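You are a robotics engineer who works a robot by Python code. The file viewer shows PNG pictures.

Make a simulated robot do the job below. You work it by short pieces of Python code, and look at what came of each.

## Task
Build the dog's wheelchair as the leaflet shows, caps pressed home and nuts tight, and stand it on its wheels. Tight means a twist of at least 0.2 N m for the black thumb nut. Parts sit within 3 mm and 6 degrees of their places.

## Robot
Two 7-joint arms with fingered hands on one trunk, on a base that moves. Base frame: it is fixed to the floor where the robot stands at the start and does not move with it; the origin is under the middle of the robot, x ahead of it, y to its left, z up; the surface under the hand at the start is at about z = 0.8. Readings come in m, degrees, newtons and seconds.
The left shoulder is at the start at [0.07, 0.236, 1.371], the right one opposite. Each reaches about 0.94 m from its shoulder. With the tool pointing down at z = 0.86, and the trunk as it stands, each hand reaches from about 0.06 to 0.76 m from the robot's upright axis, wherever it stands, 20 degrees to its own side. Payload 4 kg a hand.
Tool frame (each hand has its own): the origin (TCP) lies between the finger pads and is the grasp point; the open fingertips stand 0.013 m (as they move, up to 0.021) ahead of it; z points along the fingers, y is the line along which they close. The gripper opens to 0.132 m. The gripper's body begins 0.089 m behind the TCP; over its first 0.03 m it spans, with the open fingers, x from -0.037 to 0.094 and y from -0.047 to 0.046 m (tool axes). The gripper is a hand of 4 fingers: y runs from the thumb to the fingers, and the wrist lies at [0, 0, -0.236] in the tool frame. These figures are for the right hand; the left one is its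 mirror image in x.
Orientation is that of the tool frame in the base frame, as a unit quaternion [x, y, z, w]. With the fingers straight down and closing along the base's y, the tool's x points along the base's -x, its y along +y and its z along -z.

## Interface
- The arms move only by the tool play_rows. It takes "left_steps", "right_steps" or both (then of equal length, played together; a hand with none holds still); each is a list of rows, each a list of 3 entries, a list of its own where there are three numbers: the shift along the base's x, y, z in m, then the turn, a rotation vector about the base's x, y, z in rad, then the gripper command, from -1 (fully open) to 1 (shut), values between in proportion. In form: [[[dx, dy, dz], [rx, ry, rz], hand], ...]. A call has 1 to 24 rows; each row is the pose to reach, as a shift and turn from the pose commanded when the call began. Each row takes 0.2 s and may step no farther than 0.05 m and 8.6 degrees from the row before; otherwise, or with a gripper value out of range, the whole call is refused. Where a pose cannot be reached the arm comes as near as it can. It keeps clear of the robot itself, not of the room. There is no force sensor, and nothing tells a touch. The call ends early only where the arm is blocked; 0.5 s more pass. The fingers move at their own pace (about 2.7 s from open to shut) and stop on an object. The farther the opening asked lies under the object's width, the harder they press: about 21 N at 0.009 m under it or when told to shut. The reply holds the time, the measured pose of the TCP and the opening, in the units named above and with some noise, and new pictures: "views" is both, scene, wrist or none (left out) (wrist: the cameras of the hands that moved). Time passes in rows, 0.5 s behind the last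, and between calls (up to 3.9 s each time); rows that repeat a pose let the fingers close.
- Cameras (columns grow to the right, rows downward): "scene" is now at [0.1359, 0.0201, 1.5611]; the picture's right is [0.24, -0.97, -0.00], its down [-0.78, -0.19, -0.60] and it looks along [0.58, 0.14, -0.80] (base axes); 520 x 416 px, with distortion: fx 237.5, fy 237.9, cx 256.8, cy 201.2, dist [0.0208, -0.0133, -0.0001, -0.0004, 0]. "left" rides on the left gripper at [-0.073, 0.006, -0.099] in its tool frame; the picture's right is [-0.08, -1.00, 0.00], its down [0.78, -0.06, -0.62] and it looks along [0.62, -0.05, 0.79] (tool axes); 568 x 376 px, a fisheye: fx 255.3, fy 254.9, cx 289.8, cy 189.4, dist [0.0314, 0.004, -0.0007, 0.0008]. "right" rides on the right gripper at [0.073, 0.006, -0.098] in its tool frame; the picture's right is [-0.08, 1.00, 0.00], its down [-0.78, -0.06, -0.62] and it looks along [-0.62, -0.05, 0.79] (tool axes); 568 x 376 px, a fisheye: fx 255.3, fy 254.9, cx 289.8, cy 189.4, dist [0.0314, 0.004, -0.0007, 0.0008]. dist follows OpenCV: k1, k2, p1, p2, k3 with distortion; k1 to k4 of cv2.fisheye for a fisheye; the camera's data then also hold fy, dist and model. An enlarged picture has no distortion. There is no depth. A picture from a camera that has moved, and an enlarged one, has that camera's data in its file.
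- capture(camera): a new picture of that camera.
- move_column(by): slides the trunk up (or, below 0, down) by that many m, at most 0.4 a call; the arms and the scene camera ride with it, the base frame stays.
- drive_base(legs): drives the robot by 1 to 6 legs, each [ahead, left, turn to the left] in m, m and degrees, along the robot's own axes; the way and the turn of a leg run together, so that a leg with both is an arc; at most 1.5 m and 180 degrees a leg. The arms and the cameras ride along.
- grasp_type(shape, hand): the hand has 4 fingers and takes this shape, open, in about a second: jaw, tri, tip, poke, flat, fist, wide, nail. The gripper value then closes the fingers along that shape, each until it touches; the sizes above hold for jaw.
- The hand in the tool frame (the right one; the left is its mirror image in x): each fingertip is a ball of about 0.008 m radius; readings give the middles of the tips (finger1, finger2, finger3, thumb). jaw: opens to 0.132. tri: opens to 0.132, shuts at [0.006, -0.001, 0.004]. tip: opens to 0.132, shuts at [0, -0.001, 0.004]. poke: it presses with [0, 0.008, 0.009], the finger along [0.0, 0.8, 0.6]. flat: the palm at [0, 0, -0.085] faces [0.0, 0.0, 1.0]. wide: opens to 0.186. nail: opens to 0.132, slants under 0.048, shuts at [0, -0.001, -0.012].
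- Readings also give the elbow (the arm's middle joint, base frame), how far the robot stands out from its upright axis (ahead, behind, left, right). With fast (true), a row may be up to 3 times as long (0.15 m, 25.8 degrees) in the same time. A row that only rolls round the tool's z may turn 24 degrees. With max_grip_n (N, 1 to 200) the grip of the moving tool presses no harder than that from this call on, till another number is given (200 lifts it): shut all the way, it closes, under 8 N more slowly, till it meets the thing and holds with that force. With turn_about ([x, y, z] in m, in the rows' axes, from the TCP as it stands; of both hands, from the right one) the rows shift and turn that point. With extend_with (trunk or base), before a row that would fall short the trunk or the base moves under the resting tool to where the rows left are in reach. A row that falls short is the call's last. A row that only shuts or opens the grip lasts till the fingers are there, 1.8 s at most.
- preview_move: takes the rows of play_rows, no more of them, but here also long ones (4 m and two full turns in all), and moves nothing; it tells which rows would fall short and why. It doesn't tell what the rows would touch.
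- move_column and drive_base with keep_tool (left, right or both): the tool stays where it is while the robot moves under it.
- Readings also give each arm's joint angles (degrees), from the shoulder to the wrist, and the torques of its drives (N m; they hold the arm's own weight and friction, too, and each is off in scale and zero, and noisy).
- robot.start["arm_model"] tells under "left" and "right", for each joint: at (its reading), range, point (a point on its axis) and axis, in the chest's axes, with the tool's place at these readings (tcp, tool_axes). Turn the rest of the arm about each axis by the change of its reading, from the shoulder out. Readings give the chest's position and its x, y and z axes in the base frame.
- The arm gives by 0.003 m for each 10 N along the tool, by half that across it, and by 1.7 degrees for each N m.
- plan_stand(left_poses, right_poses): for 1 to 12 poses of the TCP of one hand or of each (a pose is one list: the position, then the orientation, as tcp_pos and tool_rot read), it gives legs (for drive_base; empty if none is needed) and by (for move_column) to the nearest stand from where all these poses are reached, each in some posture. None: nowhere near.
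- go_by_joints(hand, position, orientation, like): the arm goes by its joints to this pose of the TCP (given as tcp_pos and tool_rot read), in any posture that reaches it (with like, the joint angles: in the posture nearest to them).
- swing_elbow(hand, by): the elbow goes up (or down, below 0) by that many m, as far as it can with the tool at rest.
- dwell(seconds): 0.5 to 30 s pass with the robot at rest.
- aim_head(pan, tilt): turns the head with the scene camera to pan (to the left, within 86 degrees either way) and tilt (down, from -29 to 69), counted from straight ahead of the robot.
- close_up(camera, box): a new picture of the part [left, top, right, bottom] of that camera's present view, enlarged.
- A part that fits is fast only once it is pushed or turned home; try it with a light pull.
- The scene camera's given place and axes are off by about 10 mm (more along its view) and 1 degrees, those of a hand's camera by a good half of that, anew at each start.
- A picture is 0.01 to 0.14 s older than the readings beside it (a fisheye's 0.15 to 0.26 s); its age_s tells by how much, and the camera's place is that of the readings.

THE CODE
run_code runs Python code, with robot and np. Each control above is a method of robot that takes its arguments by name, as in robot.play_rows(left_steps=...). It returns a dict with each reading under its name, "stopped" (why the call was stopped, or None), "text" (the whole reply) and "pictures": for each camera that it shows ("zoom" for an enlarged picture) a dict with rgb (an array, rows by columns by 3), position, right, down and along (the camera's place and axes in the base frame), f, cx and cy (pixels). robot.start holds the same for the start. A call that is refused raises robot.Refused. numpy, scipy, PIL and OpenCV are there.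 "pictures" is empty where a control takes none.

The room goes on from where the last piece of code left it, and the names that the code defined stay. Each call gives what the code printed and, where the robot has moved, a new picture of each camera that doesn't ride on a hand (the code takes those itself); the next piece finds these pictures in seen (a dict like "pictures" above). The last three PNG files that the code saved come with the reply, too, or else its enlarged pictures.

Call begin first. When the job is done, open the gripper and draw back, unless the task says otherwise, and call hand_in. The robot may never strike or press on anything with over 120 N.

Request:
begin()

```text
The code runs in /workdir/runs/start0.
time: 0.0
left_tcp_pos: [0.4227, 0.2402, 1.1251]
left_tool_rot: [0.001, 1.0, 0.0, -0.001]
left_gripper_width: 0.1317
left_shape: jaw
left_fingertips: [[-0.023, 0.0735, 0.0049], [-0.0004, 0.0744, 0.0048], [0.0227, 0.0747, 0.0048], [0.001, -0.0762, 0.004]]
left_joint angles: [-35.9, 142.1, 34.2, 130.2, -52.4, 20.7, -101.2]
left_joint torques: [13.22, 4.06, 6.72, -3.25, -0.02, 0.03, -0.2]
left_elbow: [0.2559, 0.4328, 1.5861]
right_tcp_pos: [0.4505, -0.18, 1.1313]
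right_tool_rot: [0.0, 1.0, 0.0, -0.001]
right_gripper_width: 0.1317
right_shape: jaw
right_fingertips: [[0.0226, 0.0741, 0.0045], [0.0004, 0.0738, 0.0052], [-0.0231, 0.0739, 0.0043], [0.0, -0.0755, 0.0038]]
right_joint angles: [111.3, 41.4, -102.1, 120.9, -83.7, 14.6, 78.7]
right_joint torques: [17.27, -0.72, 10.73, -1.61, -0.09, 0.04, -0.26]
right_elbow: [0.3337, -0.4413, 1.4665]
trunk travel left (down, up): [-0.85, 0.09]
robot x, y, heading: [0.0006, -0.0022, 0.0]
stands out: [0.522, 0.288, 0.516, 0.514]
chest position: [0.0048, -0.0002, 1.3712]
chest axes: [[1.0, 0.0, -0.0032], [0.0, 1.0, -0.0001], [0.0032, 0.0001, 1.0]]
head pan, tilt: [13.8, 53.0]
at 0 s; pictures: scene
```

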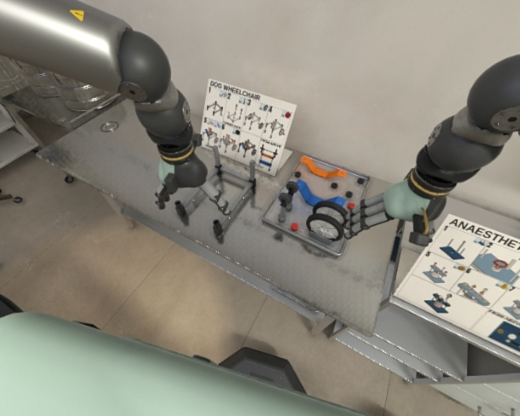

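```python
from PIL import Image
import cv2
def save(p,name,scale=1):
    im=Image.fromarray(p['rgb'])
    if scale!=1: im=im.resize((int(im.width*scale),int(im.height*scale)),Image.LANCZOS)
    im.save(name)
r=robot.close_up(camera='scene',box=[195,72,305,180]); z=r['pictures']['zoom']; print(z['rgb'].shape, {k:v for k,v in z.items() if k!='rgb'}); save(z,'a.png')
r=robot.close_up(camera='scene',box=[255,140,385,265]); save(r['pictures']['zoom'],'b.png')
r=robot.close_up(camera='scene',box=[160,135,280,255]); save(r['pictures']['zoom'],'c.png')
print(robot.start.keys())
print(robot.start['arm_model'])
```

```text
(417, 520, 3) {'position': array([0.1359, 0.0201, 1.5611]), 'right': array([ 2.389e-01, -9.710e-01, -6.000e-04]), 'down': array([-0.7771, -0.1908, -0.5998]), 'along': array([ 0.5823,  0.1438, -0.8002]), 'f': 924.7, 'cx': 286.2, 'cy': 499.4, 'age_s': 0.028}
dict_keys(['stopped', 'text', 'time', 'left_tcp_pos', 'left_tool_rot', 'left_gripper_width', 'left_shape', 'left_fingertips', 'left_joint angles', 'left_joint torques', 'left_elbow', 'right_tcp_pos', 'right_tool_rot', 'right_gripper_width', 'right_shape', 'right_fingertips', 'right_joint angles', 'right_joint torques', 'right_elbow', 'trunk travel left (down, up)', 'robot x, y, heading', 'stands out', 'chest position', 'chest axes', 'head pan, tilt', 'pictures', 'arm_model'])
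{'left': {'at': [-35.87, 142.12, 34.21, 130.16, -52.42, 20.74, -101.24], 'range': [[-66.0, 170.0], [-23.0, 147.0], [-147.0, 147.0], [2.0, 144.0], [-84.0, 84.0], [-115.0, 115.0], [-172.0, 172.0]], 'point': [[0.0656, 0.1621, 0.0005], [0.0656, 0.2353, 0.0005], [0.1135, 0.2993, 0.0673], [0.2529, 0.4346, 0.2169], [0.3854, 0.2344, 0.0691], [0.4131, 0.2399, -0.0042], [0.4134, 0.2399, -0.0592]], 'axis': [[0.0, -1.0, -0.0001], [0.8122, 0.0001, -0.5834], [-0.4604, -0.6139, -0.6411], [0.1604, 0.6528, -0.7403], [-0.915, -0.183, -0.3597], [-0.1956, 0.9807, -0.0014], [-0.0061, 0.0002, 1.0]], 'slides': [False, False, False, False, False, False, False], 'tcp': [0.4145, 0.2398, -0.2405], 'tool_axes': [[-1.0, -0.0006, -0.0061], [-0.0006, 1.0, -0.0002], [0.0061, -0.0002, -1.0]]}, 'right': {'at': [111.35, 41.42, -102.1, 120.93, -83.7, 14.64, 78.66], 'range': [[-66.0, 170.0], [-23.0, 147.0], [-147.0, 147.0], [2.0, 144.0], [-84.0, 84.0], [-115.0, 115.0], [-172.0, 172.0]], 'point': [[0.0656, -0.1625, 0.0005], [0.0656, -0.2357, 0.0005], [0.1382, -0.3047, 0.0291], [0.3291, -0.4425, 0.0974], [0.4216, -0.177, 0.0761], [0.4414, -0.1809, 0.0002], [0.4417, -0.1809, -0.0548]], 'axis': [[0.0, -1.0, -0.0001], [0.367, 0.0001, -0.9302], [0.6975, -0.6616, 0.2751], [-0.2299, 0.157, 0.9605], [0.9472, -0.1907, 0.2579], [0.1971, 0.9804, 0.0012], [0.0055, 0.0001, -1.0]], 'slides': [False, False, False, False, False, False, False], 'tcp': [0.4427, -0.1809, -0.2361], 'tool_axes': [[-1.0, 0.0004, -0.0055], [0.0004, 1.0, 0.0001], [0.0055, 0.0001, -1.0]]}}
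at 0 s; pictures: a.png, b.png, c.png
```

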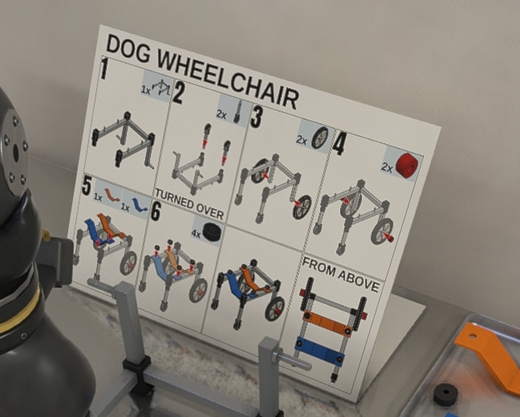

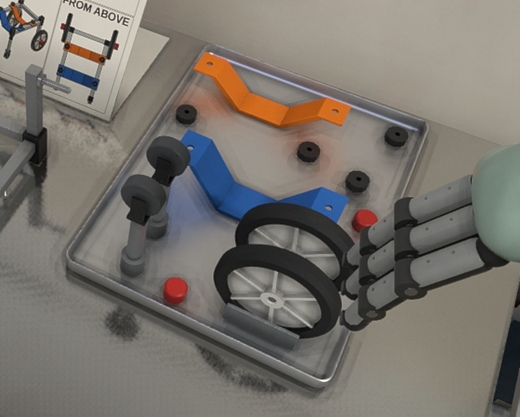

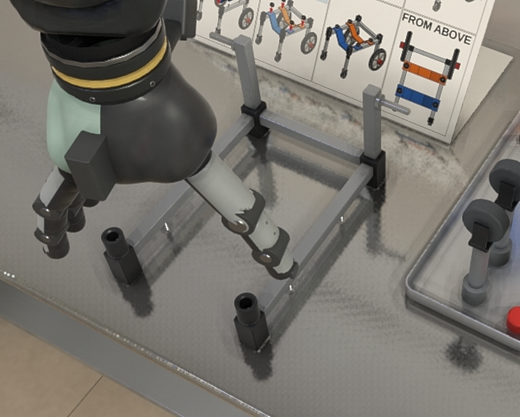

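```python
ims=[]
for box in ([205,78,255,125],[245,88,298,140],[200,112,250,165],[238,125,290,178]):
    r=robot.close_up(camera='scene',box=box); ims.append(r['pictures']['zoom']['rgb'])
    print(ims[-1].shape)
def tile(ims,ncol=2):
    h=max(i.shape[0] for i in ims); w=max(i.shape[1] for i in ims)
    nr=(len(ims)+ncol-1)//ncol
    out=np.zeros((h*nr,w*ncol,3),np.uint8)
    for k,i in enumerate(ims):
        out[(k//ncol)*h:(k//ncol)*h+i.shape[0],(k%ncol)*w:(k%ncol)*w+i.shape[1]]=i
    return out
Image.fromarray(tile(ims)).save('a.png')
r=robot.capture(camera='left'); pl=r['pictures']['left']; save(pl,'b.png',1.6); print({k:v for k,v in pl.items() if k!='rgb'})
r=robot.capture(camera='right'); pr=r['pictures']['right']; save(pr,'c.png',1.6); print({k:v for k,v in pr.items() if k!='rgb'})
```

```text
(417, 520, 3)
(417, 520, 3)
(417, 520, 3)
(417, 520, 3)
{'position': array([0.4957, 0.2473, 1.225 ]), 'right': array([ 0.0791, -0.9968,  0.0021]), 'down': array([-0.7844, -0.0609,  0.6173]), 'along': array([-0.6153, -0.0505, -0.7868]), 'f': 255.3, 'cx': 289.8, 'cy': 189.4, 'fy': 254.9, 'dist': array([ 0.0314,  0.004 , -0.0007,  0.0008]), 'model': 'fisheye', 'age_s': 0.206}
{'position': array([ 0.3773, -0.1747,  1.2302]), 'right': array([0.0776, 0.997 , 0.001 ]), 'down': array([ 0.7851, -0.0618,  0.6163]), 'along': array([ 0.6145, -0.047 , -0.7875]), 'f': 255.3, 'cx': 289.8, 'cy': 189.4, 'fy': 254.9, 'dist': array([ 0.0314,  0.004 , -0.0007,  0.0008]), 'model': 'fisheye', 'age_s': 0.213}
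at 0 s; pictures: a.png, b.png, c.png
```

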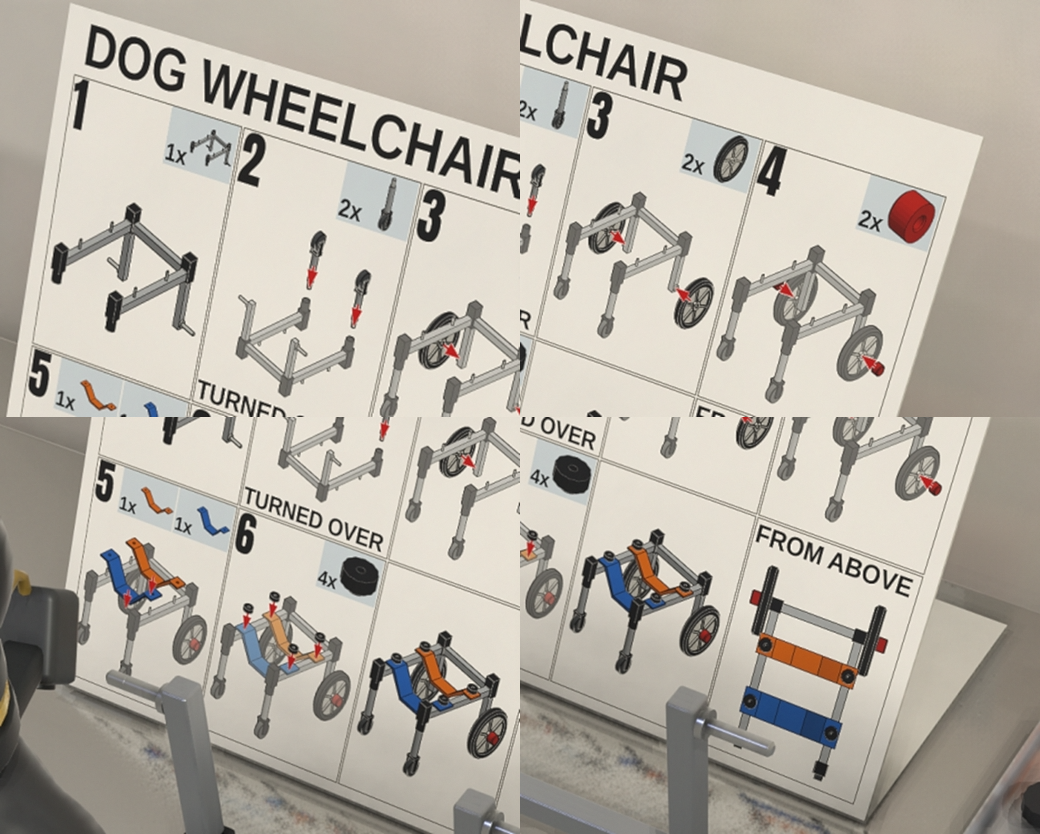

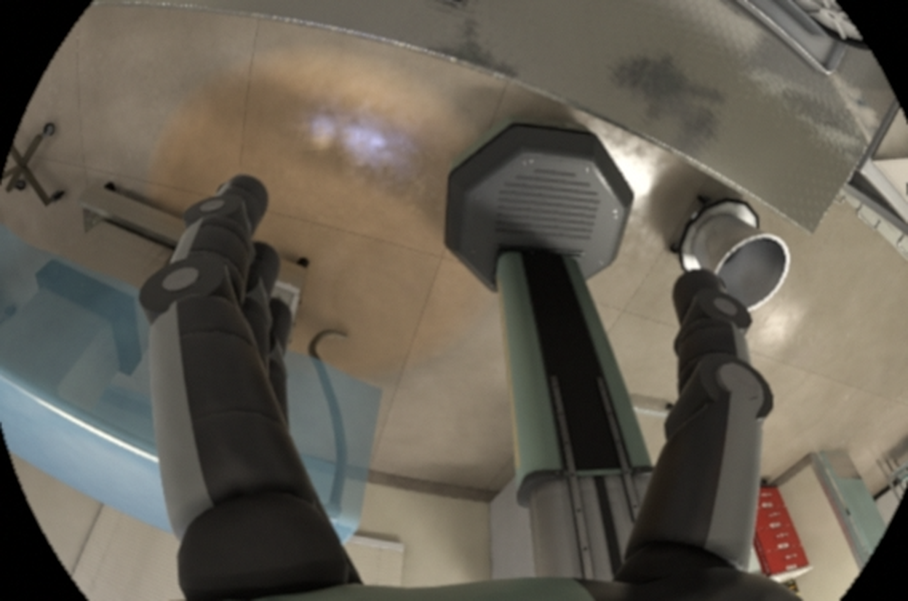

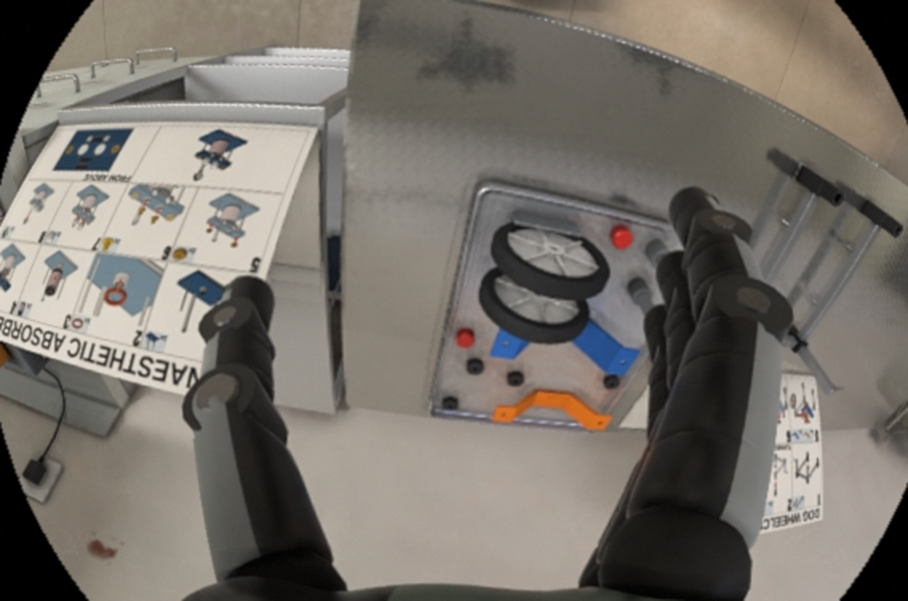

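```python
import time
from scipy.spatial.transform import Rotation as Rot
np.set_printoptions(precision=4,suppress=True,linewidth=150)
def camR(p): return np.array([p['right'],p['down'],p['along']],float).T  # cam->base
def ray_cam(p,uv):
    uv=np.array(uv,float).reshape(-1,1,2)
    K=np.array([[p['f'],0,p['cx']],[0,p.get('fy',p['f']),p['cy']],[0,0,1.]])
    if p.get('model')=='fisheye':
        x=(uv[:,0,0]-p['cx'])/p['f']; y=(uv[:,0,1]-p['cy'])/p['fy']
        td=np.hypot(x,y); k=p['dist']; t=td.copy()
        for _ in range(20):
            t=td/(1+k[0]*t**2+k[1]*t**4+k[2]*t**6+k[3]*t**8)
        s=np.where(td>1e-9,np.sin(t)/np.maximum(td,1e-9),1)
        return np.c_[x*s,y*s,np.cos(t)]
    d=np.array(p['dist'],float) if 'dist' in p else np.zeros(5)
    n=cv2.undistortPoints(uv,K,d)[:,0]
    v=np.c_[n,np.ones(len(n))]
    return v/np.linalg.norm(v,axis=1,keepdims=True)
def ray(p,uv): return ray_cam(p,uv)@camR(p).T
def on_z(p,uv,z):
    d=ray(p,uv); o=np.array(p['position'])
    return o+d*((z-o[2])/d[:,2])[:,None]
def proj(p,X):
    X=np.array(X,float).reshape(-1,3); c=(X-np.array(p['position']))@np.linalg.inv(camR(p)).T
    fy=p.get('fy',p['f'])
    if p.get('model')=='fisheye':
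        r=np.hypot(c[:,0],c[:,1]); t=np.arctan2(r,c[:,2]); k=p['dist']
        td=t*(1+k[0]*t**2+k[1]*t**4+k[2]*t**6+k[3]*t**8); s=td/np.maximum(r,1e-12)
        return np.c_[p['f']*c[:,0]*s+p['cx'],fy*c[:,1]*s+p['cy']]
    x=c[:,0]/c[:,2]; y=c[:,1]/c[:,2]
    if 'dist' in p:
        k1,k2,p1,p2,k3=p['dist']; r2=x*x+y*y; q=1+k1*r2+k2*r2**2+k3*r2**3
        x,y=x*q+2*p1*x*y+p2*(r2+2*x*x), y*q+p1*(r2+2*y*y)+2*p2*x*y
    return np.c_[p['f']*x+p['cx'],fy*y+p['cy']]
s0=robot.start['pictures']['scene']; print({k:v for k,v in s0.items() if k!='rgb'})
print('edge',on_z(s0,[(38,152),(200,245),(375,335),(402,215),(130,103)],0.8))
print('tray',on_z(s0,[(263,220),(305,154),(369,176),(338,257)],0.81))
print('frame',on_z(s0,[(186,224),(221,240),(252,192),(222,177)],0.8))
print('leaflet',on_z(s0,[(275,175),(201,148),(293,150)],0.8))
print(robot.start['text'][:300])
```

```text
{'position': array([0.1359, 0.0201, 1.5611]), 'right': array([ 0.2389, -0.971 , -0.0006]), 'down': array([-0.7771, -0.1908, -0.5998]), 'along': array([ 0.5823,  0.1438, -0.8002]), 'f': 237.5, 'cx': 256.8, 'cy': 201.2, 'fy': 237.9, 'dist': array([ 0.0208, -0.0133, -0.0001, -0.0004,  0.    ]), 'model': 'radial', 'age_s': 0.028}
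edge [[ 0.7246  1.2227  0.8   ]
 [ 0.4557  0.3048  0.8   ]
 [ 0.3144 -0.2768  0.8   ]
 [ 0.7581 -0.3971  0.8   ]
 [ 1.1993  1.0318  0.8   ]]
tray [[ 0.603   0.1117  0.81  ]
 [ 1.0007  0.0033  0.81  ]
 [ 0.9273 -0.2786  0.81  ]
 [ 0.5207 -0.1651  0.81  ]]
frame [[0.5237 0.3879 0.8   ]
 [0.4917 0.2396 0.8   ]
 [0.731  0.1874 0.8   ]
 [0.7808 0.3345 0.8   ]]
leaflet [[0.8472 0.1138 0.8   ]
 [0.9352 0.493  0.8   ]
 [1.0266 0.062  0.8   ]]
time: 0.0
left_tcp_pos: [0.4227, 0.2402, 1.1251]
left_tool_rot: [0.001, 1.0, 0.0, -0.001]
left_gripper_width: 0.1317
left_shape: jaw
left_fingertips: [[-0.023, 0.0735, 0.0049], [-0.0004, 0.0744, 0.0048], [0.0227, 0.0747, 0.0048], [0.001, -0.0762, 0.004]]
left_joint angles: [-35.9, 142.1, 34.2, 130.2
at 0 s; pictures: none, as the robot has not moved
```

```python
views=[]
for pan,tilt in ((-15,69),(-60,55),(45,55),(-15,45)):
    r=robot.aim_head(pan=pan,tilt=tilt); views.append(r['pictures']['scene'])
    print(r['head pan, tilt'],views[-1]['position'], r['left_tcp_pos'], r['right_tcp_pos'], r['time'])
Image.fromarray(tile([v['rgb'] for v in views])).resize((1560,1248),Image.LANCZOS).save('a.png')
```

```text
[-15.1, 68.7] [ 0.1143 -0.0158  1.5412] [0.423, 0.2402, 1.1254] [0.4508, -0.1801, 1.1316] 1.3
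[-60.0, 55.0] [ 0.0955 -0.0698  1.5584] [0.4231, 0.2401, 1.1254] [0.4508, -0.1801, 1.1315] 2.9
[45.0, 55.0] [0.1123 0.0573 1.5583] [0.423, 0.2402, 1.1254] [0.4508, -0.1801, 1.1315] 5.1
[-14.9, 45.0] [ 0.144  -0.0235  1.5732] [0.423, 0.2401, 1.1254] [0.4508, -0.1801, 1.1315] 6.8
at 7 s; pictures: scene, a.png
```

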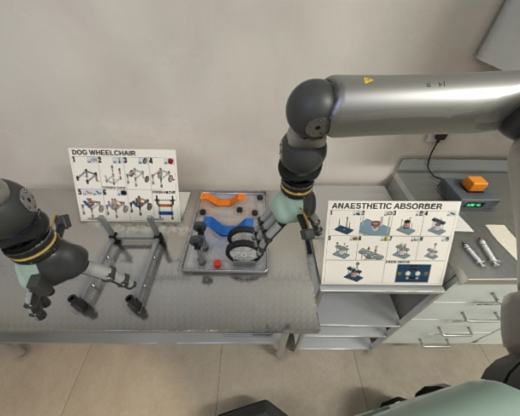

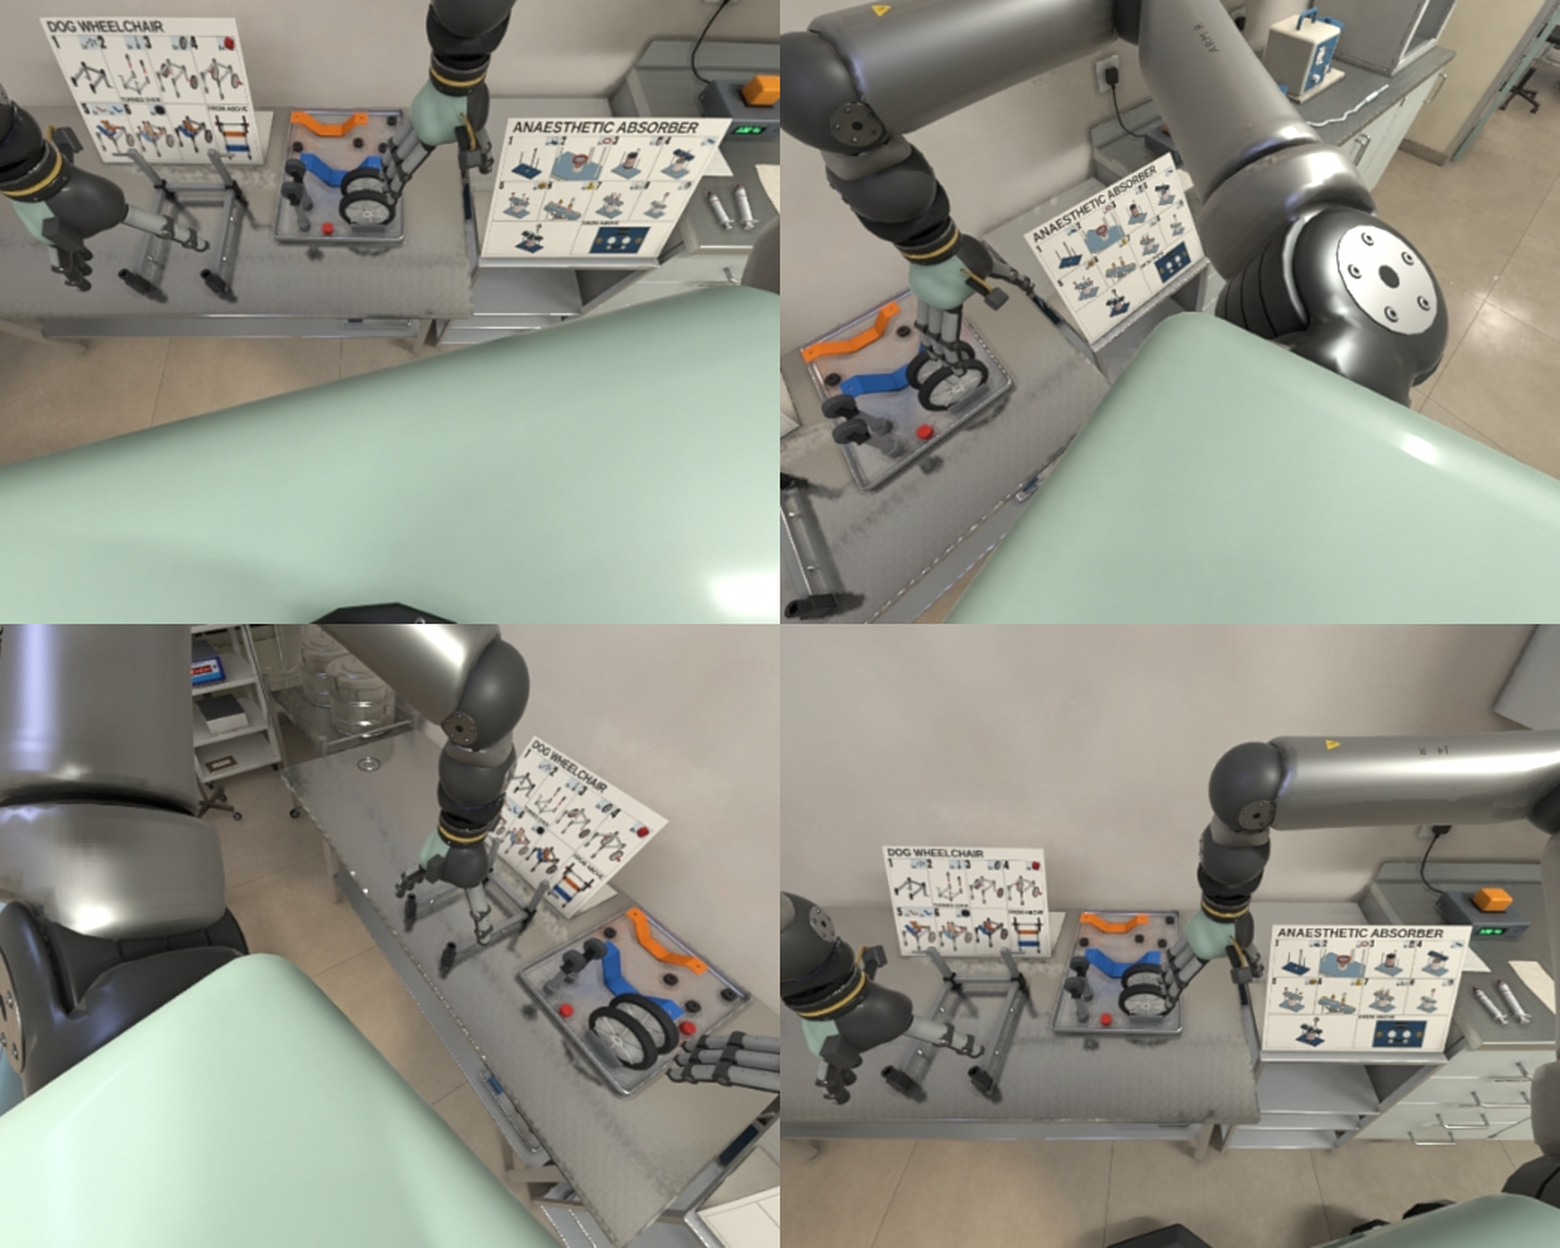

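```python
def tri(obs):
    A=np.zeros((3,3)); b=np.zeros(3); L=[]
    for p,uv in obs:
        d=ray(p,[uv])[0]; o=np.array(p['position']); M=np.eye(3)-np.outer(d,d); A+=M; b+=M@o; L.append((M,o))
    X=np.linalg.solve(A,b)
    return X,np.array([np.linalg.norm(M@(X-o)) for M,o in L])
print('cap1',tri([(s0,(295,227)),(pr,(622/1.6,237/1.6))]))
print('cap2',tri([(s0,(351,205)),(pr,(466/1.6,338/1.6))]))
print('table corner',tri([(s0,(375,336)),(pl,(811/1.6,232/1.6))]))
print('base pts',on_z(pl,np.array([(515,125),(592,130),(633,195),(447,178),(445,245)])/1.6,0.25))
print('drape',on_z(pl,np.array([(380,390),(365,500),(285,350),(0,230)])/1.6,0.9))
print('optable base',on_z(pl,np.array([(303,262),(110,187),(55,195),(48,130)])/1.6,0.0))
print('bucket',on_z(pl,np.array([(700,205),(680,250),(760,215)])/1.6,0.0))
v=views[3]
print('leg',on_z(v,np.array([(1202-780,1160-624),(800-780,1160-624)])/1.5,0.0))
print('leg',on_z(s0,[(330,338),(130,226)],0.0))
```

```text
cap1 (array([ 0.6024, -0.0074,  0.8228]), array([0.0075, 0.0075]))
cap2 (array([ 0.7294, -0.1976,  0.8446]), array([0.0047, 0.0047]))
table corner (array([ 0.3233, -0.2895,  0.7829]), array([0.0089, 0.0089]))
base pts [[ 0.2784  0.1059  0.25  ]
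 [ 0.2916 -0.0841  0.25  ]
 [ 0.1354 -0.2381  0.25  ]
 [ 0.1273  0.2579  0.25  ]
 [-0.0685  0.2519  0.25  ]]
drape [[ 0.0951  0.32    0.9   ]
 [-0.2473  0.3755  0.9   ]
 [ 0.154   0.4331  0.9   ]
 [ 0.3204  0.8788  0.9   ]]
optable base [[-0.3156  0.7768  0.    ]
 [ 0.0098  1.6033  0.    ]
 [-0.0033  1.9893  0.    ]
 [ 0.2864  1.8937  0.    ]]
bucket [[ 0.0476 -0.6377  0.    ]
 [-0.145  -0.6251  0.    ]
 [ 0.0556 -0.9332  0.    ]]
leg [[ 0.4218 -0.2424  0.    ]
 [ 0.8079  1.2175  0.    ]]
leg [[ 0.4245 -0.3389  0.    ]
 [ 0.8147  1.1782  0.    ]]
at 7 s; pictures: none, as the robot has not moved
```

```python
S={'last':None}
CMD={}   # commanded pose per hand: (pos, Rot)
GRIP={'left':-1.0,'right':-1.0}
def upd(r):
    S['last']=r; return r
def meas(h,r=None):
    r=r or S['last']; return np.array(r[h+'_tcp_pos']),Rot.from_quat(r[h+'_tool_rot'])
def sync(h=None):
    for k in ([h] if h else ['left','right']): CMD[k]=meas(k)
def g_of(w,full=0.132): return float(np.clip(1-2*w/full,-1,1))
def _rows(h,wps,step,astep):
    pass
def play(paths,views=None,**kw):
    # paths: {hand:[(pos,Rot,grip),...]} absolute poses, one per row
    n=len(next(iter(paths.values()))); r=None
    for i in range(0,n,24):
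        a={}
        for h,P in paths.items():
            p0,R0=CMD[h]
            a[h+'_steps']=[[[float(x) for x in (p-p0)],[float(x) for x in (R*R0.inv()).as_rotvec()],float(g)] for p,R,g in P[i:i+24]]
        if views and i+24>=n: a['views']=views
        r=upd(robot.play_rows(**a,**kw))
        for h,P in paths.items():
            p,R,g=P[min(i+24,n)-1]; CMD[h]=(np.array(p),R); GRIP[h]=g
        if r['stopped']:
            print('STOPPED:',r['stopped'])
            for h in paths: sync(h)
            break
    return r
def seg(p0,R0,p1,R1,g,step=0.03,astep=6,n=None,g0=None):
    rv=(R1*R0.inv()).as_rotvec()
    if n is None: n=max(1,int(np.ceil(np.linalg.norm(p1-p0)/step-1e-9)),int(np.ceil(np.degrees(np.linalg.norm(rv))/astep-1e-9)))
    return [(p0+(p1-p0)*k/n,Rot.from_rotvec(rv*k/n)*R0,g if g0 is None else g0+(g-g0)*k/n) for k in range(1,n+1)]
def go(h,p=None,R=None,g=None,d=None,step=0.03,astep=6,hold=0,quiet=False,**kw):
    p0,R0=CMD[h]
    p1=np.array(p,float) if p is not None else p0.copy()
    if d is not None: p1=p1+np.array(d,float)
    R1=R if R is not None else R0
    g=GRIP[h] if g is None else g
    P=seg(p0,R0,p1,R1,g,step,astep); P+=[P[-1]]*hold
    r=play({h:P},**kw)
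    if not quiet: rep(h)
    return r
def rep(h):
    r=S['last']; p,R=meas(h); pc,Rc=CMD[h]
    print(h,'t',r['time'],'pos',p,'err mm',np.round((p-pc)*1000,1),'rot err',np.round(np.degrees((R*Rc.inv()).as_rotvec()),1),'w',r[h+'_gripper_width'],'q',r[h+'_joint angles'])
def cap(c):
    r=upd(robot.capture(camera=c)); p=r['pictures'][c]; p['cam']=c
    if c!='scene': p['tcp']=meas(c,r)
    return p
r=upd(robot.dwell(seconds=0.5)); sync()
go('left',d=[-0.05,0.2,0.08])
pl2=cap('left'); save(pl2,'a.png',1.6)
r=upd(robot.aim_head(pan=86,tilt=45)); save(r['pictures']['scene'],'b.png',1.6); sl=r['pictures']['scene']
print(r.keys())
```

```text
left t 9.4 pos [0.3707 0.4414 1.2081] err mm [-2.3  1.3  2.7] rot err [-0.1  0.   0. ] w 0.1317 q [3.4, 126.6, -0.8, 124.5, -69.6, 31.3, -141.1]
Traceback (most recent call last):
  File "code6", line 54, in <module>
    pl2=cap('left'); save(pl2,'a.png',1.6)
  File "code6", line 50, in cap
    if c!='scene': p['tcp']=meas(c,r)
                            ~~~~^^^^^
  File "code6", line 8, in meas
    r=r or S['last']; return np.array(r[h+'_tcp_pos']),Rot.from_quat(r[h+'_tool_rot'])
                                      ~^^^^^^^^^^^^^^
KeyError: 'left_tcp_pos'
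at 9 s; pictures: scene
```

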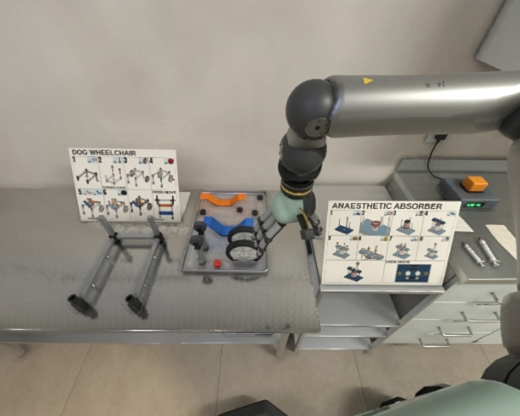

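```python
print(S['last'].keys(), S['last']['text'])
def upd(r):
    if 'left_tcp_pos' in r: S['last']=r
    return r
def cap(c):
    r=robot.capture(camera=c); p=r['pictures'][c]; p['cam']=c
    if c!='scene': p['tcp']=meas(c)
    return p
r=upd(robot.dwell(seconds=0.5)); rep('left')
pl2=cap('left'); save(pl2,'a.png',1.6)
r=upd(robot.aim_head(pan=86,tilt=45)); save(r['pictures']['scene'],'b.png',1.6); sl=r['pictures']['scene']
print(r.keys())
```

```text
dict_keys(['stopped', 'text', 'taken', 'pictures']) taken
left t 9.9 pos [0.3699 0.4431 1.2058] err mm [-3.1  3.   0.4] rot err [-0.1  0.   0. ] w 0.1317 q [3.6, 126.6, -0.9, 124.6, -69.7, 31.2, -141.1]
dict_keys(['stopped', 'text', 'time', 'left_tcp_pos', 'left_tool_rot', 'left_gripper_width', 'left_shape', 'left_fingertips', 'left_joint angles', 'left_joint torques', 'left_elbow', 'right_tcp_pos', 'right_tool_rot', 'right_gripper_width', 'right_shape', 'right_fingertips', 'right_joint angles', 'right_joint torques', 'right_elbow', 'trunk travel left (down, up)', 'robot x, y, heading', 'stands out', 'chest position', 'chest axes', 'head pan, tilt', 'pictures'])
at 12 s; pictures: scene, a.png, b.png
```

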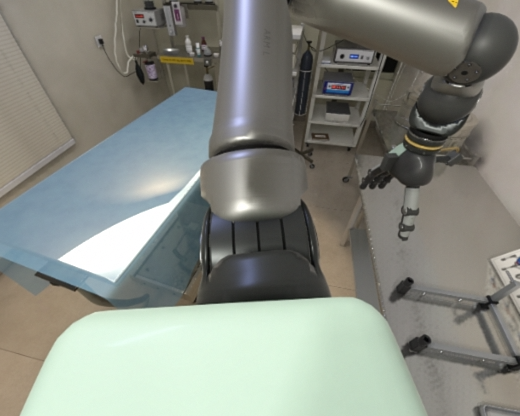

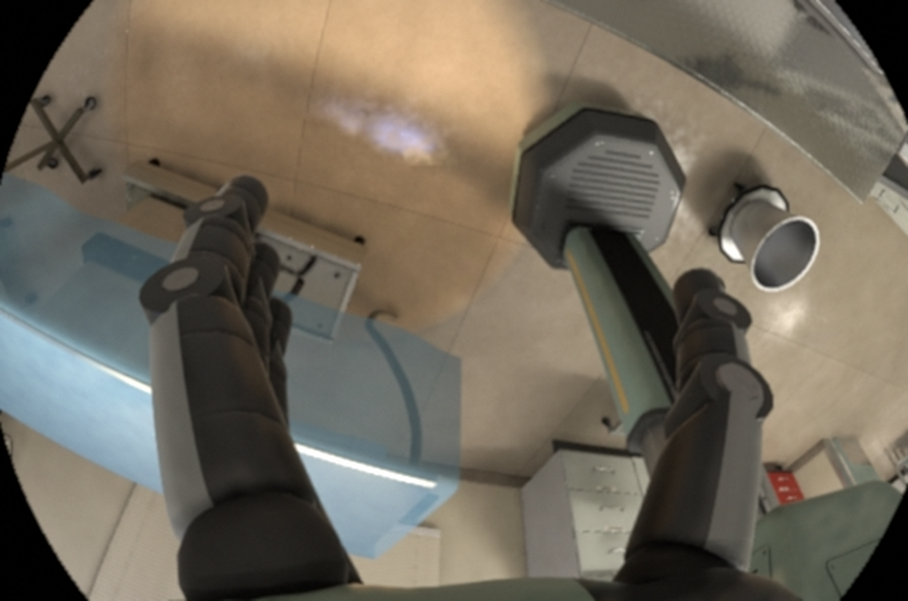

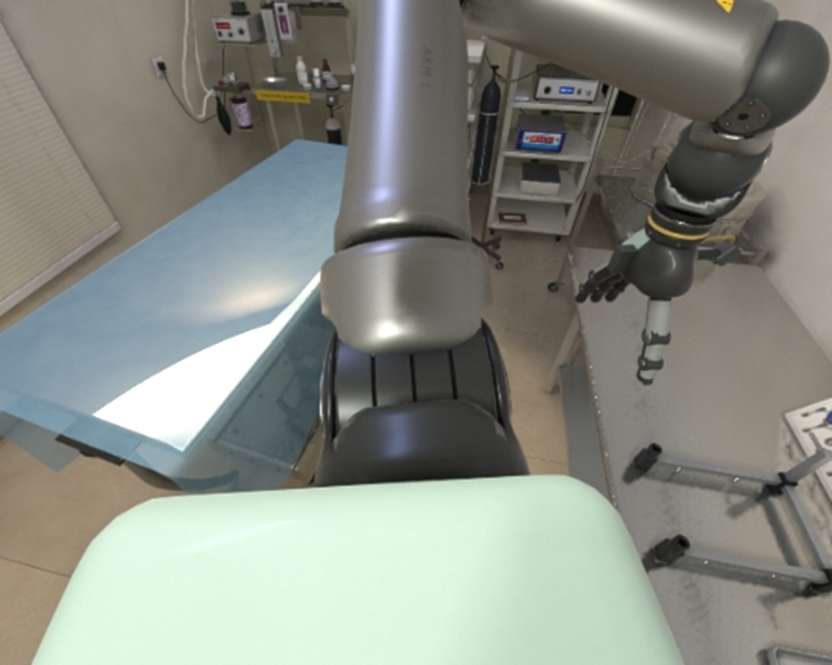

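```python
print('drape low corner',tri([(pl,(380/1.6,390/1.6)),(pl2,(460/1.6,360/1.6))]))
print('drape top corner',tri([(sl,(185/1.6,450/1.6)),(pl2,(437/1.6,485/1.6))]))
print('optable caster',tri([(pl,(303/1.6,262/1.6)),(pl2,(360/1.6,240/1.6))]))
print('top edge',on_z(sl,np.array([(185,450),(320,275),(0,385)])/1.6,0.85))
print('base',[tri([(pl,np.array(a)/1.6),(pl2,np.array(b)/1.6)]) for a,b in (((515,125),(583,108)),((592,130),(655,120)),((633,195),(685,180)),((447,178),(520,155)))])
print('shelf',on_z(views[0],np.array([(45,335),(420,335)])/1.5,0.2),on_z(views[0],np.array([(45,335),(420,335)])/1.5,0.3))
print(S['last']['text'])
```

```text
drape low corner (array([-0.3452,  0.3985,  0.5438]), array([0.0016, 0.0016]))
drape top corner (array([-0.3228,  0.4437,  0.925 ]), array([0.0003, 0.0003]))
optable caster (array([-0.3118,  0.7753,  0.0015]), array([0.0024, 0.0024]))
top edge [[-0.3672  0.4846  0.85  ]
 [-0.1529  1.0348  0.85  ]
 [-0.8468  0.6778  0.85  ]]
base [(array([0.2527, 0.087 , 0.1168]), array([0.0039, 0.0039])), (array([ 0.2758, -0.1072,  0.1895]), array([0.0038, 0.0038])), (array([ 0.0985, -0.2889,  0.1522]), array([0.0019, 0.0019])), (array([0.0983, 0.2591, 0.1632]), array([0.0036, 0.0036]))]
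shelf [[ 0.822   1.1513  0.2   ]
 [ 0.4447 -0.2465  0.2   ]] [[ 0.7693  1.0643  0.3   ]
 [ 0.4201 -0.2293  0.3   ]]
time: 12.1
left_tcp_pos: [0.3702, 0.4429, 1.2057]
left_tool_rot: [0.001, 1.0, -0.001, -0.002]
left_gripper_width: 0.1317
left_shape: jaw
left_fingertips: [[-0.023, 0.0735, 0.0049], [-0.0004, 0.0744, 0.0048], [0.0227, 0.0747, 0.0048], [0.001, -0.0762, 0.004]]
left_joint angles: [3.6, 126.6, -0.9, 124.6, -69.7, 31.2, -141.1]
left_joint torques: [7.26, 12.13, 6.86, -4.05, 0.06, 0.01, -0.08]
left_elbow: [0.0872, 0.5147, 1.5795]
right_tcp_pos: [0.4497, -0.1801, 1.1306]
right_tool_rot: [0.0, 1.0, -0.001, -0.001]
right_gripper_width: 0.1317
right_shape: jaw
right_fingertips: [[0.0226, 0.0741, 0.0045], [0.0004, 0.0738, 0.0052], [-0.0231, 0.0739, 0.0043], [0.0, -0.0755, 0.0038]]
right_joint angles: [111.3, 41.4, -102.1, 120.7, -83.7, 14.7, 78.5]
right_joint torques: [17.08, -0.77, 10.75, -1.48, -0.15, 0.07, -0.25]
right_elbow: [0.3337, -0.4413, 1.4665]
trunk travel left (down, up): [-0.85, 0.09]
robot x, y, heading: [0.0006, -0.0022, 0.0]
stands out: [0.496, 0.288, 0.6, 0.513]
chest position: [0.003, 0.0008, 1.3707]
chest axes: [[1.0, 0.0, -0.0027], [0.0, 1.0, -0.0008], [0.0027, 0.0008, 1.0]]
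head pan, tilt: [85.9, 45.0]
at 12 s; pictures: none, as the robot has not moved
```

```python
r=upd(robot.aim_head(pan=0,tilt=55))
go('right',d=[-0.05,-0.08,0.06])
r=upd(robot.drive_base(legs=[[0,0,-15.2],[0.11,0.30,0]])); print(r['stopped'],r['robot x, y, heading']); sync(); rep('left'); rep('right')
s1=r['pictures']['scene']; save(s1,'a.png',2)
```

```text
right t 15.3 pos [ 0.4009 -0.2598  1.1902] err mm [ 0.1  0.3 -1.3] rot err [ 0.1 -0.1 -0. ] w 0.1317 q [140.5, 52.6, -124.2, 131.7, -76.9, 26.6, 73.2]
None [0.1889, 0.2654, -15.1]
left t 18.9 pos [0.6634 0.5923 1.2063] err mm [0. 0. 0.] rot err [0. 0. 0.] w 0.1317 q [3.4, 126.5, -0.9, 124.5, -69.6, 31.1, -141.1]
right t 18.9 pos [ 0.5084 -0.0928  1.1896] err mm [0. 0. 0.] rot err [0. 0. 0.] w 0.1317 q [140.4, 52.5, -124.1, 131.6, -77.0, 26.7, 73.2]
at 19 s; pictures: scene, a.png
```

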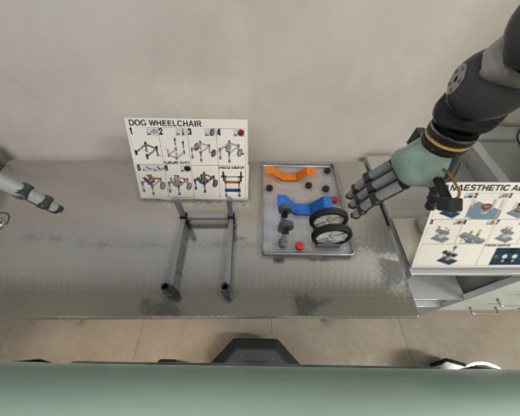

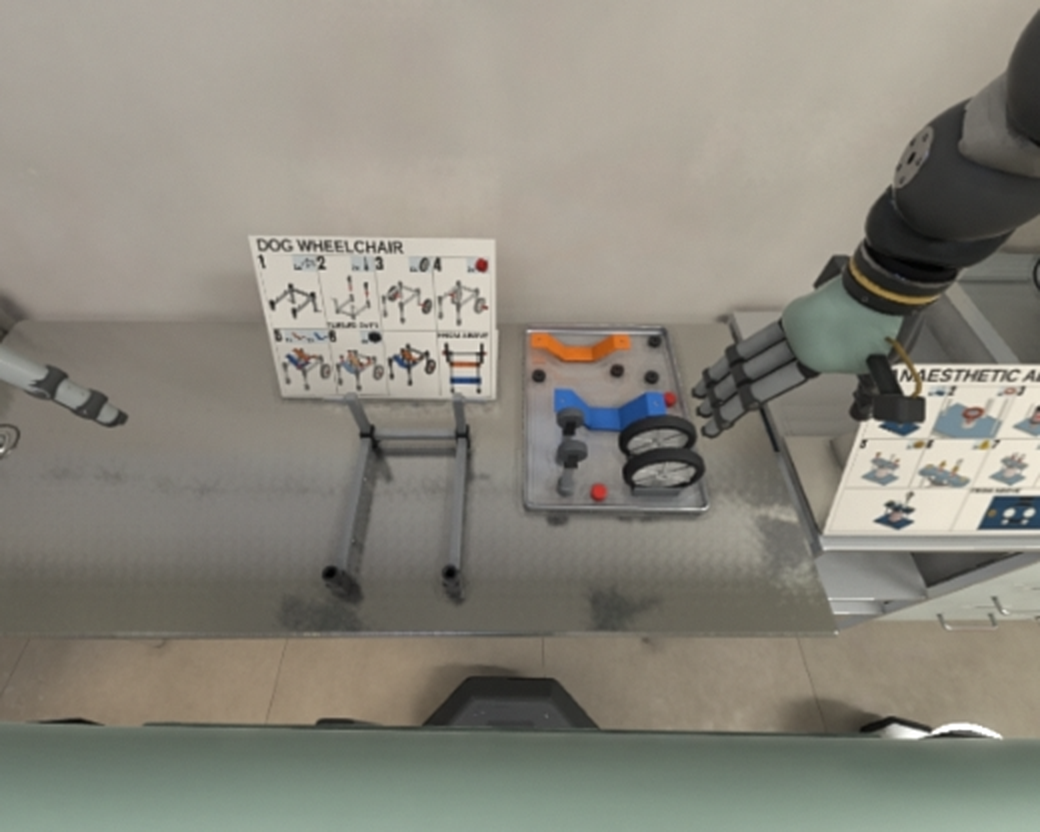

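```python
YAW=np.radians(-15.1); RW=Rot.from_rotvec([0,0,YAW]); OW=np.array([0.1889,0.2654,0.0])
def toW(p): return RW.inv().apply(np.array(p,float)-OW)
def toB(p): return RW.apply(np.array(p,float))+OW
def meas(h,r=None):
    r=r or S['last']; return toW(r[h+'_tcp_pos']),RW.inv()*Rot.from_quat(r[h+'_tool_rot'])
def play(paths,views=None,**kw):
    n=len(next(iter(paths.values()))); r=None
    if 'turn_about' in kw: raise Exception('no')
    for i in range(0,n,24):
        a={}
        for h,P in paths.items():
            p0,R0=CMD[h]
            a[h+'_steps']=[[[float(x) for x in RW.apply(p-p0)],[float(x) for x in RW.apply((R*R0.inv()).as_rotvec())],float(g)] for p,R,g in P[i:i+24]]
        r=upd(robot.play_rows(**a,**kw))
        for h,P in paths.items():
            p,R,g=P[min(i+24,n)-1]; CMD[h]=(np.array(p),R); GRIP[h]=g
        if r['stopped']:
            print('STOPPED:',r['stopped'])
            for h in paths: sync(h)
            break
    return r
def picW(p,c):
    q=dict(p); q['position']=toW(p['position'])
    for k in ('right','down','along'): q[k]=RW.inv().apply(np.array(p[k],float))
    q['cam']=c
    q['tcp']={h:meas(h) for h in ('left','right')}
    q['raw']={k:q[k].copy() for k in ('position','right','down','along')}
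    return q
def cap(c): return picW(robot.capture(camera=c)['pictures'][c],c)
def zoom(c,box): return picW(robot.close_up(camera=c,box=[float(b) for b in box])['pictures']['zoom'],c)
def TR(z,y):
    z=np.array(z,float); z/=np.linalg.norm(z); y=np.array(y,float); y=y-z*(y@z); y/=np.linalg.norm(y)
    return Rot.from_matrix(np.c_[np.cross(y,z),y,z])
def Rz(a): return Rot.from_rotvec([0,0,np.radians(a)])
def Ry(a): return Rot.from_rotvec([0,np.radians(a),0])
def Rx(a): return Rot.from_rotvec([np.radians(a),0,0])
DOWN=TR([0,0,-1],[0,1,0])
sync(); print(CMD['left'][0],CMD['right'][0])
z1=zoom('scene',[145,190,265,305]); save(z1,'a.png',1.8)
z2=zoom('scene',[250,155,370,262]); save(z2,'b.png',1.8)
z3=zoom('right',[184,88,384,288]); save(z3,'c.png',1.5); print({k:v for k,v in z3.items() if k not in('rgb','tcp','raw')}, z3['rgb'].shape)
p=cap('right');print({k:v for k,v in p.items() if k not in('rgb','tcp','raw')})
```

```text
[0.373  0.4392 1.2063] [ 0.4018 -0.2626  1.1896]
{'position': array([ 0.3281, -0.2563,  1.2888]), 'right': array([ 0.0805,  0.9968, -0.0017]), 'down': array([ 0.7871, -0.0625,  0.6136]), 'along': array([ 0.6115, -0.0507, -0.7896]), 'f': 651.8, 'cx': 302.0, 'cy': 288.3, 'age_s': 0.198, 'cam': 'right'} (568, 568, 3)
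{'position': array([ 0.3281, -0.2563,  1.2888]), 'right': array([ 0.0805,  0.9968, -0.0017]), 'down': array([ 0.7871, -0.0625,  0.6136]), 'along': array([ 0.6115, -0.0507, -0.7896]), 'f': 255.3, 'cx': 289.8, 'cy': 189.4, 'fy': 254.9, 'dist': array([ 0.0314,  0.004 , -0.0007,  0.0008]), 'model': 'fisheye', 'age_s': 0.198, 'cam': 'right'}
at 19 s; pictures: a.png, b.png, c.png
```

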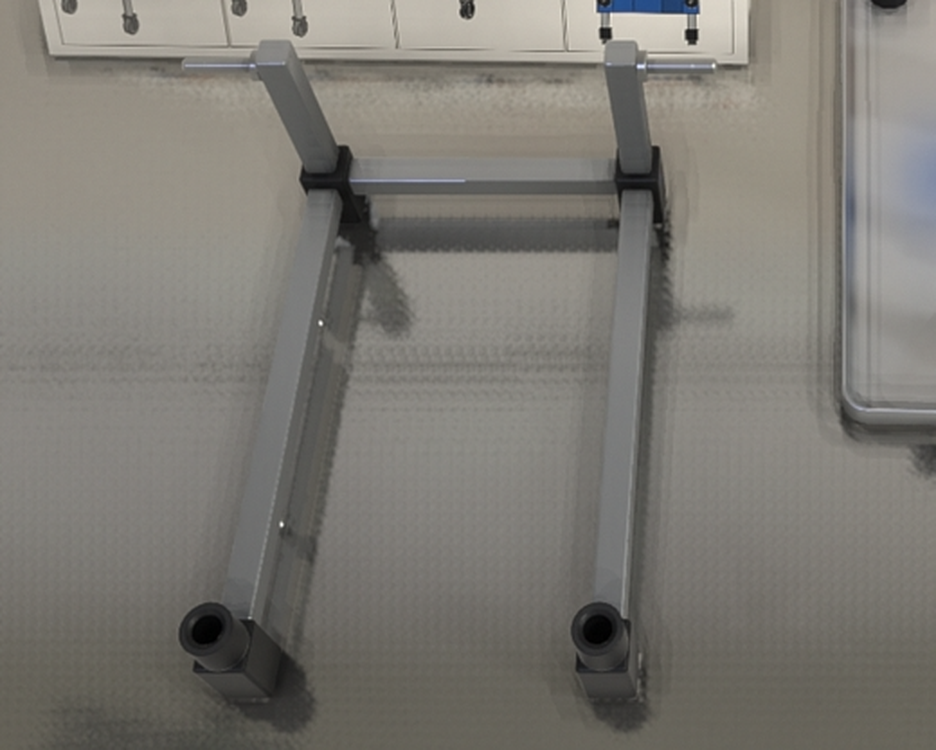

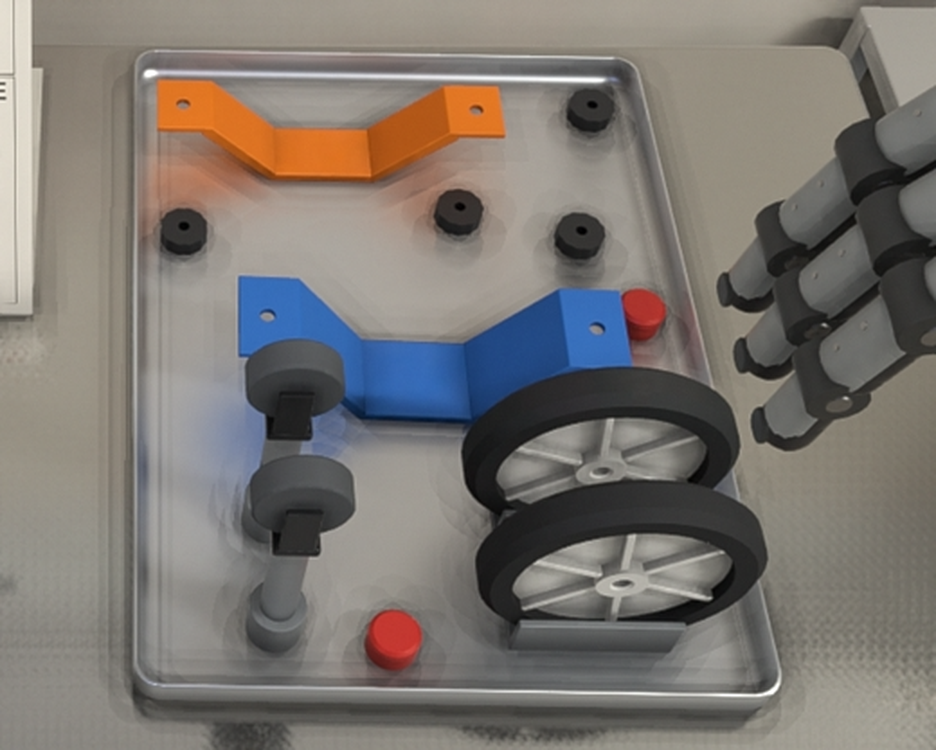

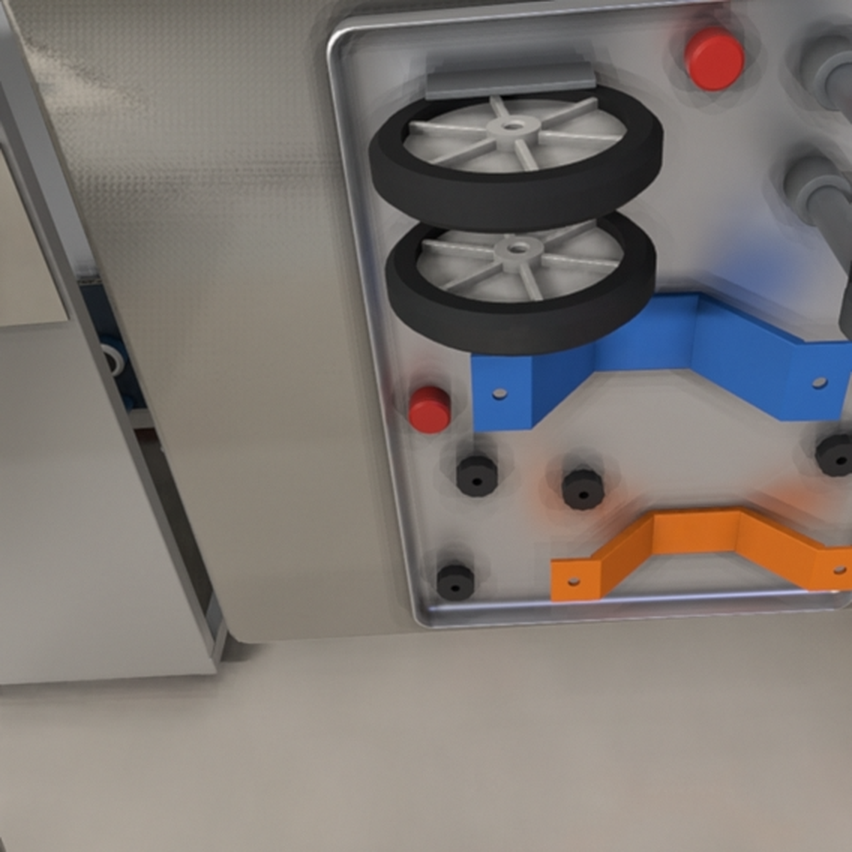

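```python
AM=robot.start['arm_model']
def chest(r=None):
    r=r or S['last']; A=np.array(r['chest axes']).T
    return toW(r['chest position']), RW.inv()*Rot.from_matrix(A)
def fk_c(h,q,full=False):
    m=AM[h]; R=np.eye(3); t=np.zeros(3); P=[];A=[]
    for i in range(7):
        a=np.array(m['axis'][i]); a=a/np.linalg.norm(a); p=np.array(m['point'][i])
        P.append(R@p+t); A.append(R@a)
        Ri=Rot.from_rotvec(a*np.radians(q[i]-m['at'][i])).as_matrix()
        t=t+R@(p-Ri@p); R=R@Ri
    pos=R@np.array(m['tcp'])+t; Rt=R@np.array(m['tool_axes']).T
    return (pos,Rt,np.array(P),np.array(A)) if full else (pos,Rt)
def fk(h,q,ch=None):
    c,Rc=ch or chest(); p,R,P,A=fk_c(h,q,True)
    return c+Rc.apply(p),Rc*Rot.from_matrix(R),c+Rc.apply(P)
def ik(h,p,R,q0,ch=None,margin=3,iters=80,qref=None):
    c,Rc=ch or chest(); pt=Rc.inv().apply(np.array(p)-c); Rt=(Rc.inv()*R).as_matrix()
    rg=np.array(AM[h]['range']); lo=rg[:,0]+margin; hi=rg[:,1]-margin; q=np.clip(np.array(q0,float),lo,hi)
    for it in range(iters):
        pos,Rm,P,A=fk_c(h,q,True)
        e=np.r_[pt-pos,0.3*Rot.from_matrix(Rt@Rm.T).as_rotvec()]
        if np.linalg.norm(e)<2e-5: break
        J=np.vstack([np.cross(A,pos-P).T,0.3*A.T]); free=np.ones(7,bool)
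        for _ in range(4):
            Jf=J*free; dq=np.degrees(Jf.T@np.linalg.solve(Jf@Jf.T+1e-4*np.eye(6),e))
            bad=((q<=lo+1e-6)&(dq<0))|((q>=hi-1e-6)&(dq>0))
            if not (bad&free).any(): break
            free&=~bad
        mx=np.abs(dq).max()
        if mx>15: dq*=15/mx
        q=np.clip(q+dq,lo,hi)
    return q,np.linalg.norm(e)
def ik_all(h,p,R,n=30,ch=None,margin=3,seed=0):
    rs=np.random.RandomState(seed); rg=np.array(AM[h]['range']); out=[]
    for k in range(n):
        q,e=ik(h,p,R,rs.uniform(rg[:,0],rg[:,1]),ch,margin,50)
        if e<1e-3: out.append(q)
    return out
def qnow(h): return np.array(S['last'][h+'_joint angles'])
for h in ('left','right'):
    p,R,P=fk(h,qnow(h)); pm,Rm=meas(h); print(h,p-pm,np.degrees((R*Rm.inv()).as_rotvec()),P[3],toW(S['last'][h+'_elbow']))
s0w=picW(s0,'scene'); s1w=picW(s1,'scene')
for n,a,b in (('TL',(208.5,78.5),(124.5,118)),('TR',(297,105),(247.5,119.5)),('BR',(276,176),(248,200)),('sockR',(216.5,221),(225,286.5)),('sockL',(178.5,203),(165.5,287)),('postR',(252,163),(229.5,198.5))):
    print(n,tri([(s0w,a),(s1w,b)]))
print(chest())
```

```text
left [-0.0038  0.0006  0.0003] [-0.0004 -0.1278  0.1114] [0.0907 0.5142 1.5773] [0.0905 0.5117 1.5795]
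right [-0.0038  0.0004  0.0001] [ 0.1269 -0.2695 -0.0785] [ 0.2304 -0.4964  1.5383] [ 0.2328 -0.4999  1.5371]
TL (array([0.8622, 0.4674, 1.0292]), array([0.001, 0.001]))
TR (array([0.8469, 0.0298, 1.0362]), array([0.0005, 0.0005]))
BR (array([0.6977, 0.0319, 0.7642]), array([0.0041, 0.0041]))
sockR (array([0.3289, 0.0886, 0.8542]), array([0.0036, 0.0036]))
sockL (array([0.3312, 0.2639, 0.8427]), array([0.0033, 0.0033]))
postR (array([0.5921, 0.0894, 0.9136]), array([0.002, 0.002]))
(array([ 0.0047, -0.0006,  1.3698]), Rotation.from_matrix(array([[ 1.    ,  0.0027,  0.0028],
                            [-0.0027,  1.    ,  0.0012],
                            [-0.0028, -0.0012,  1.    ]])))
at 19 s; pictures: none, as the robot has not moved
```

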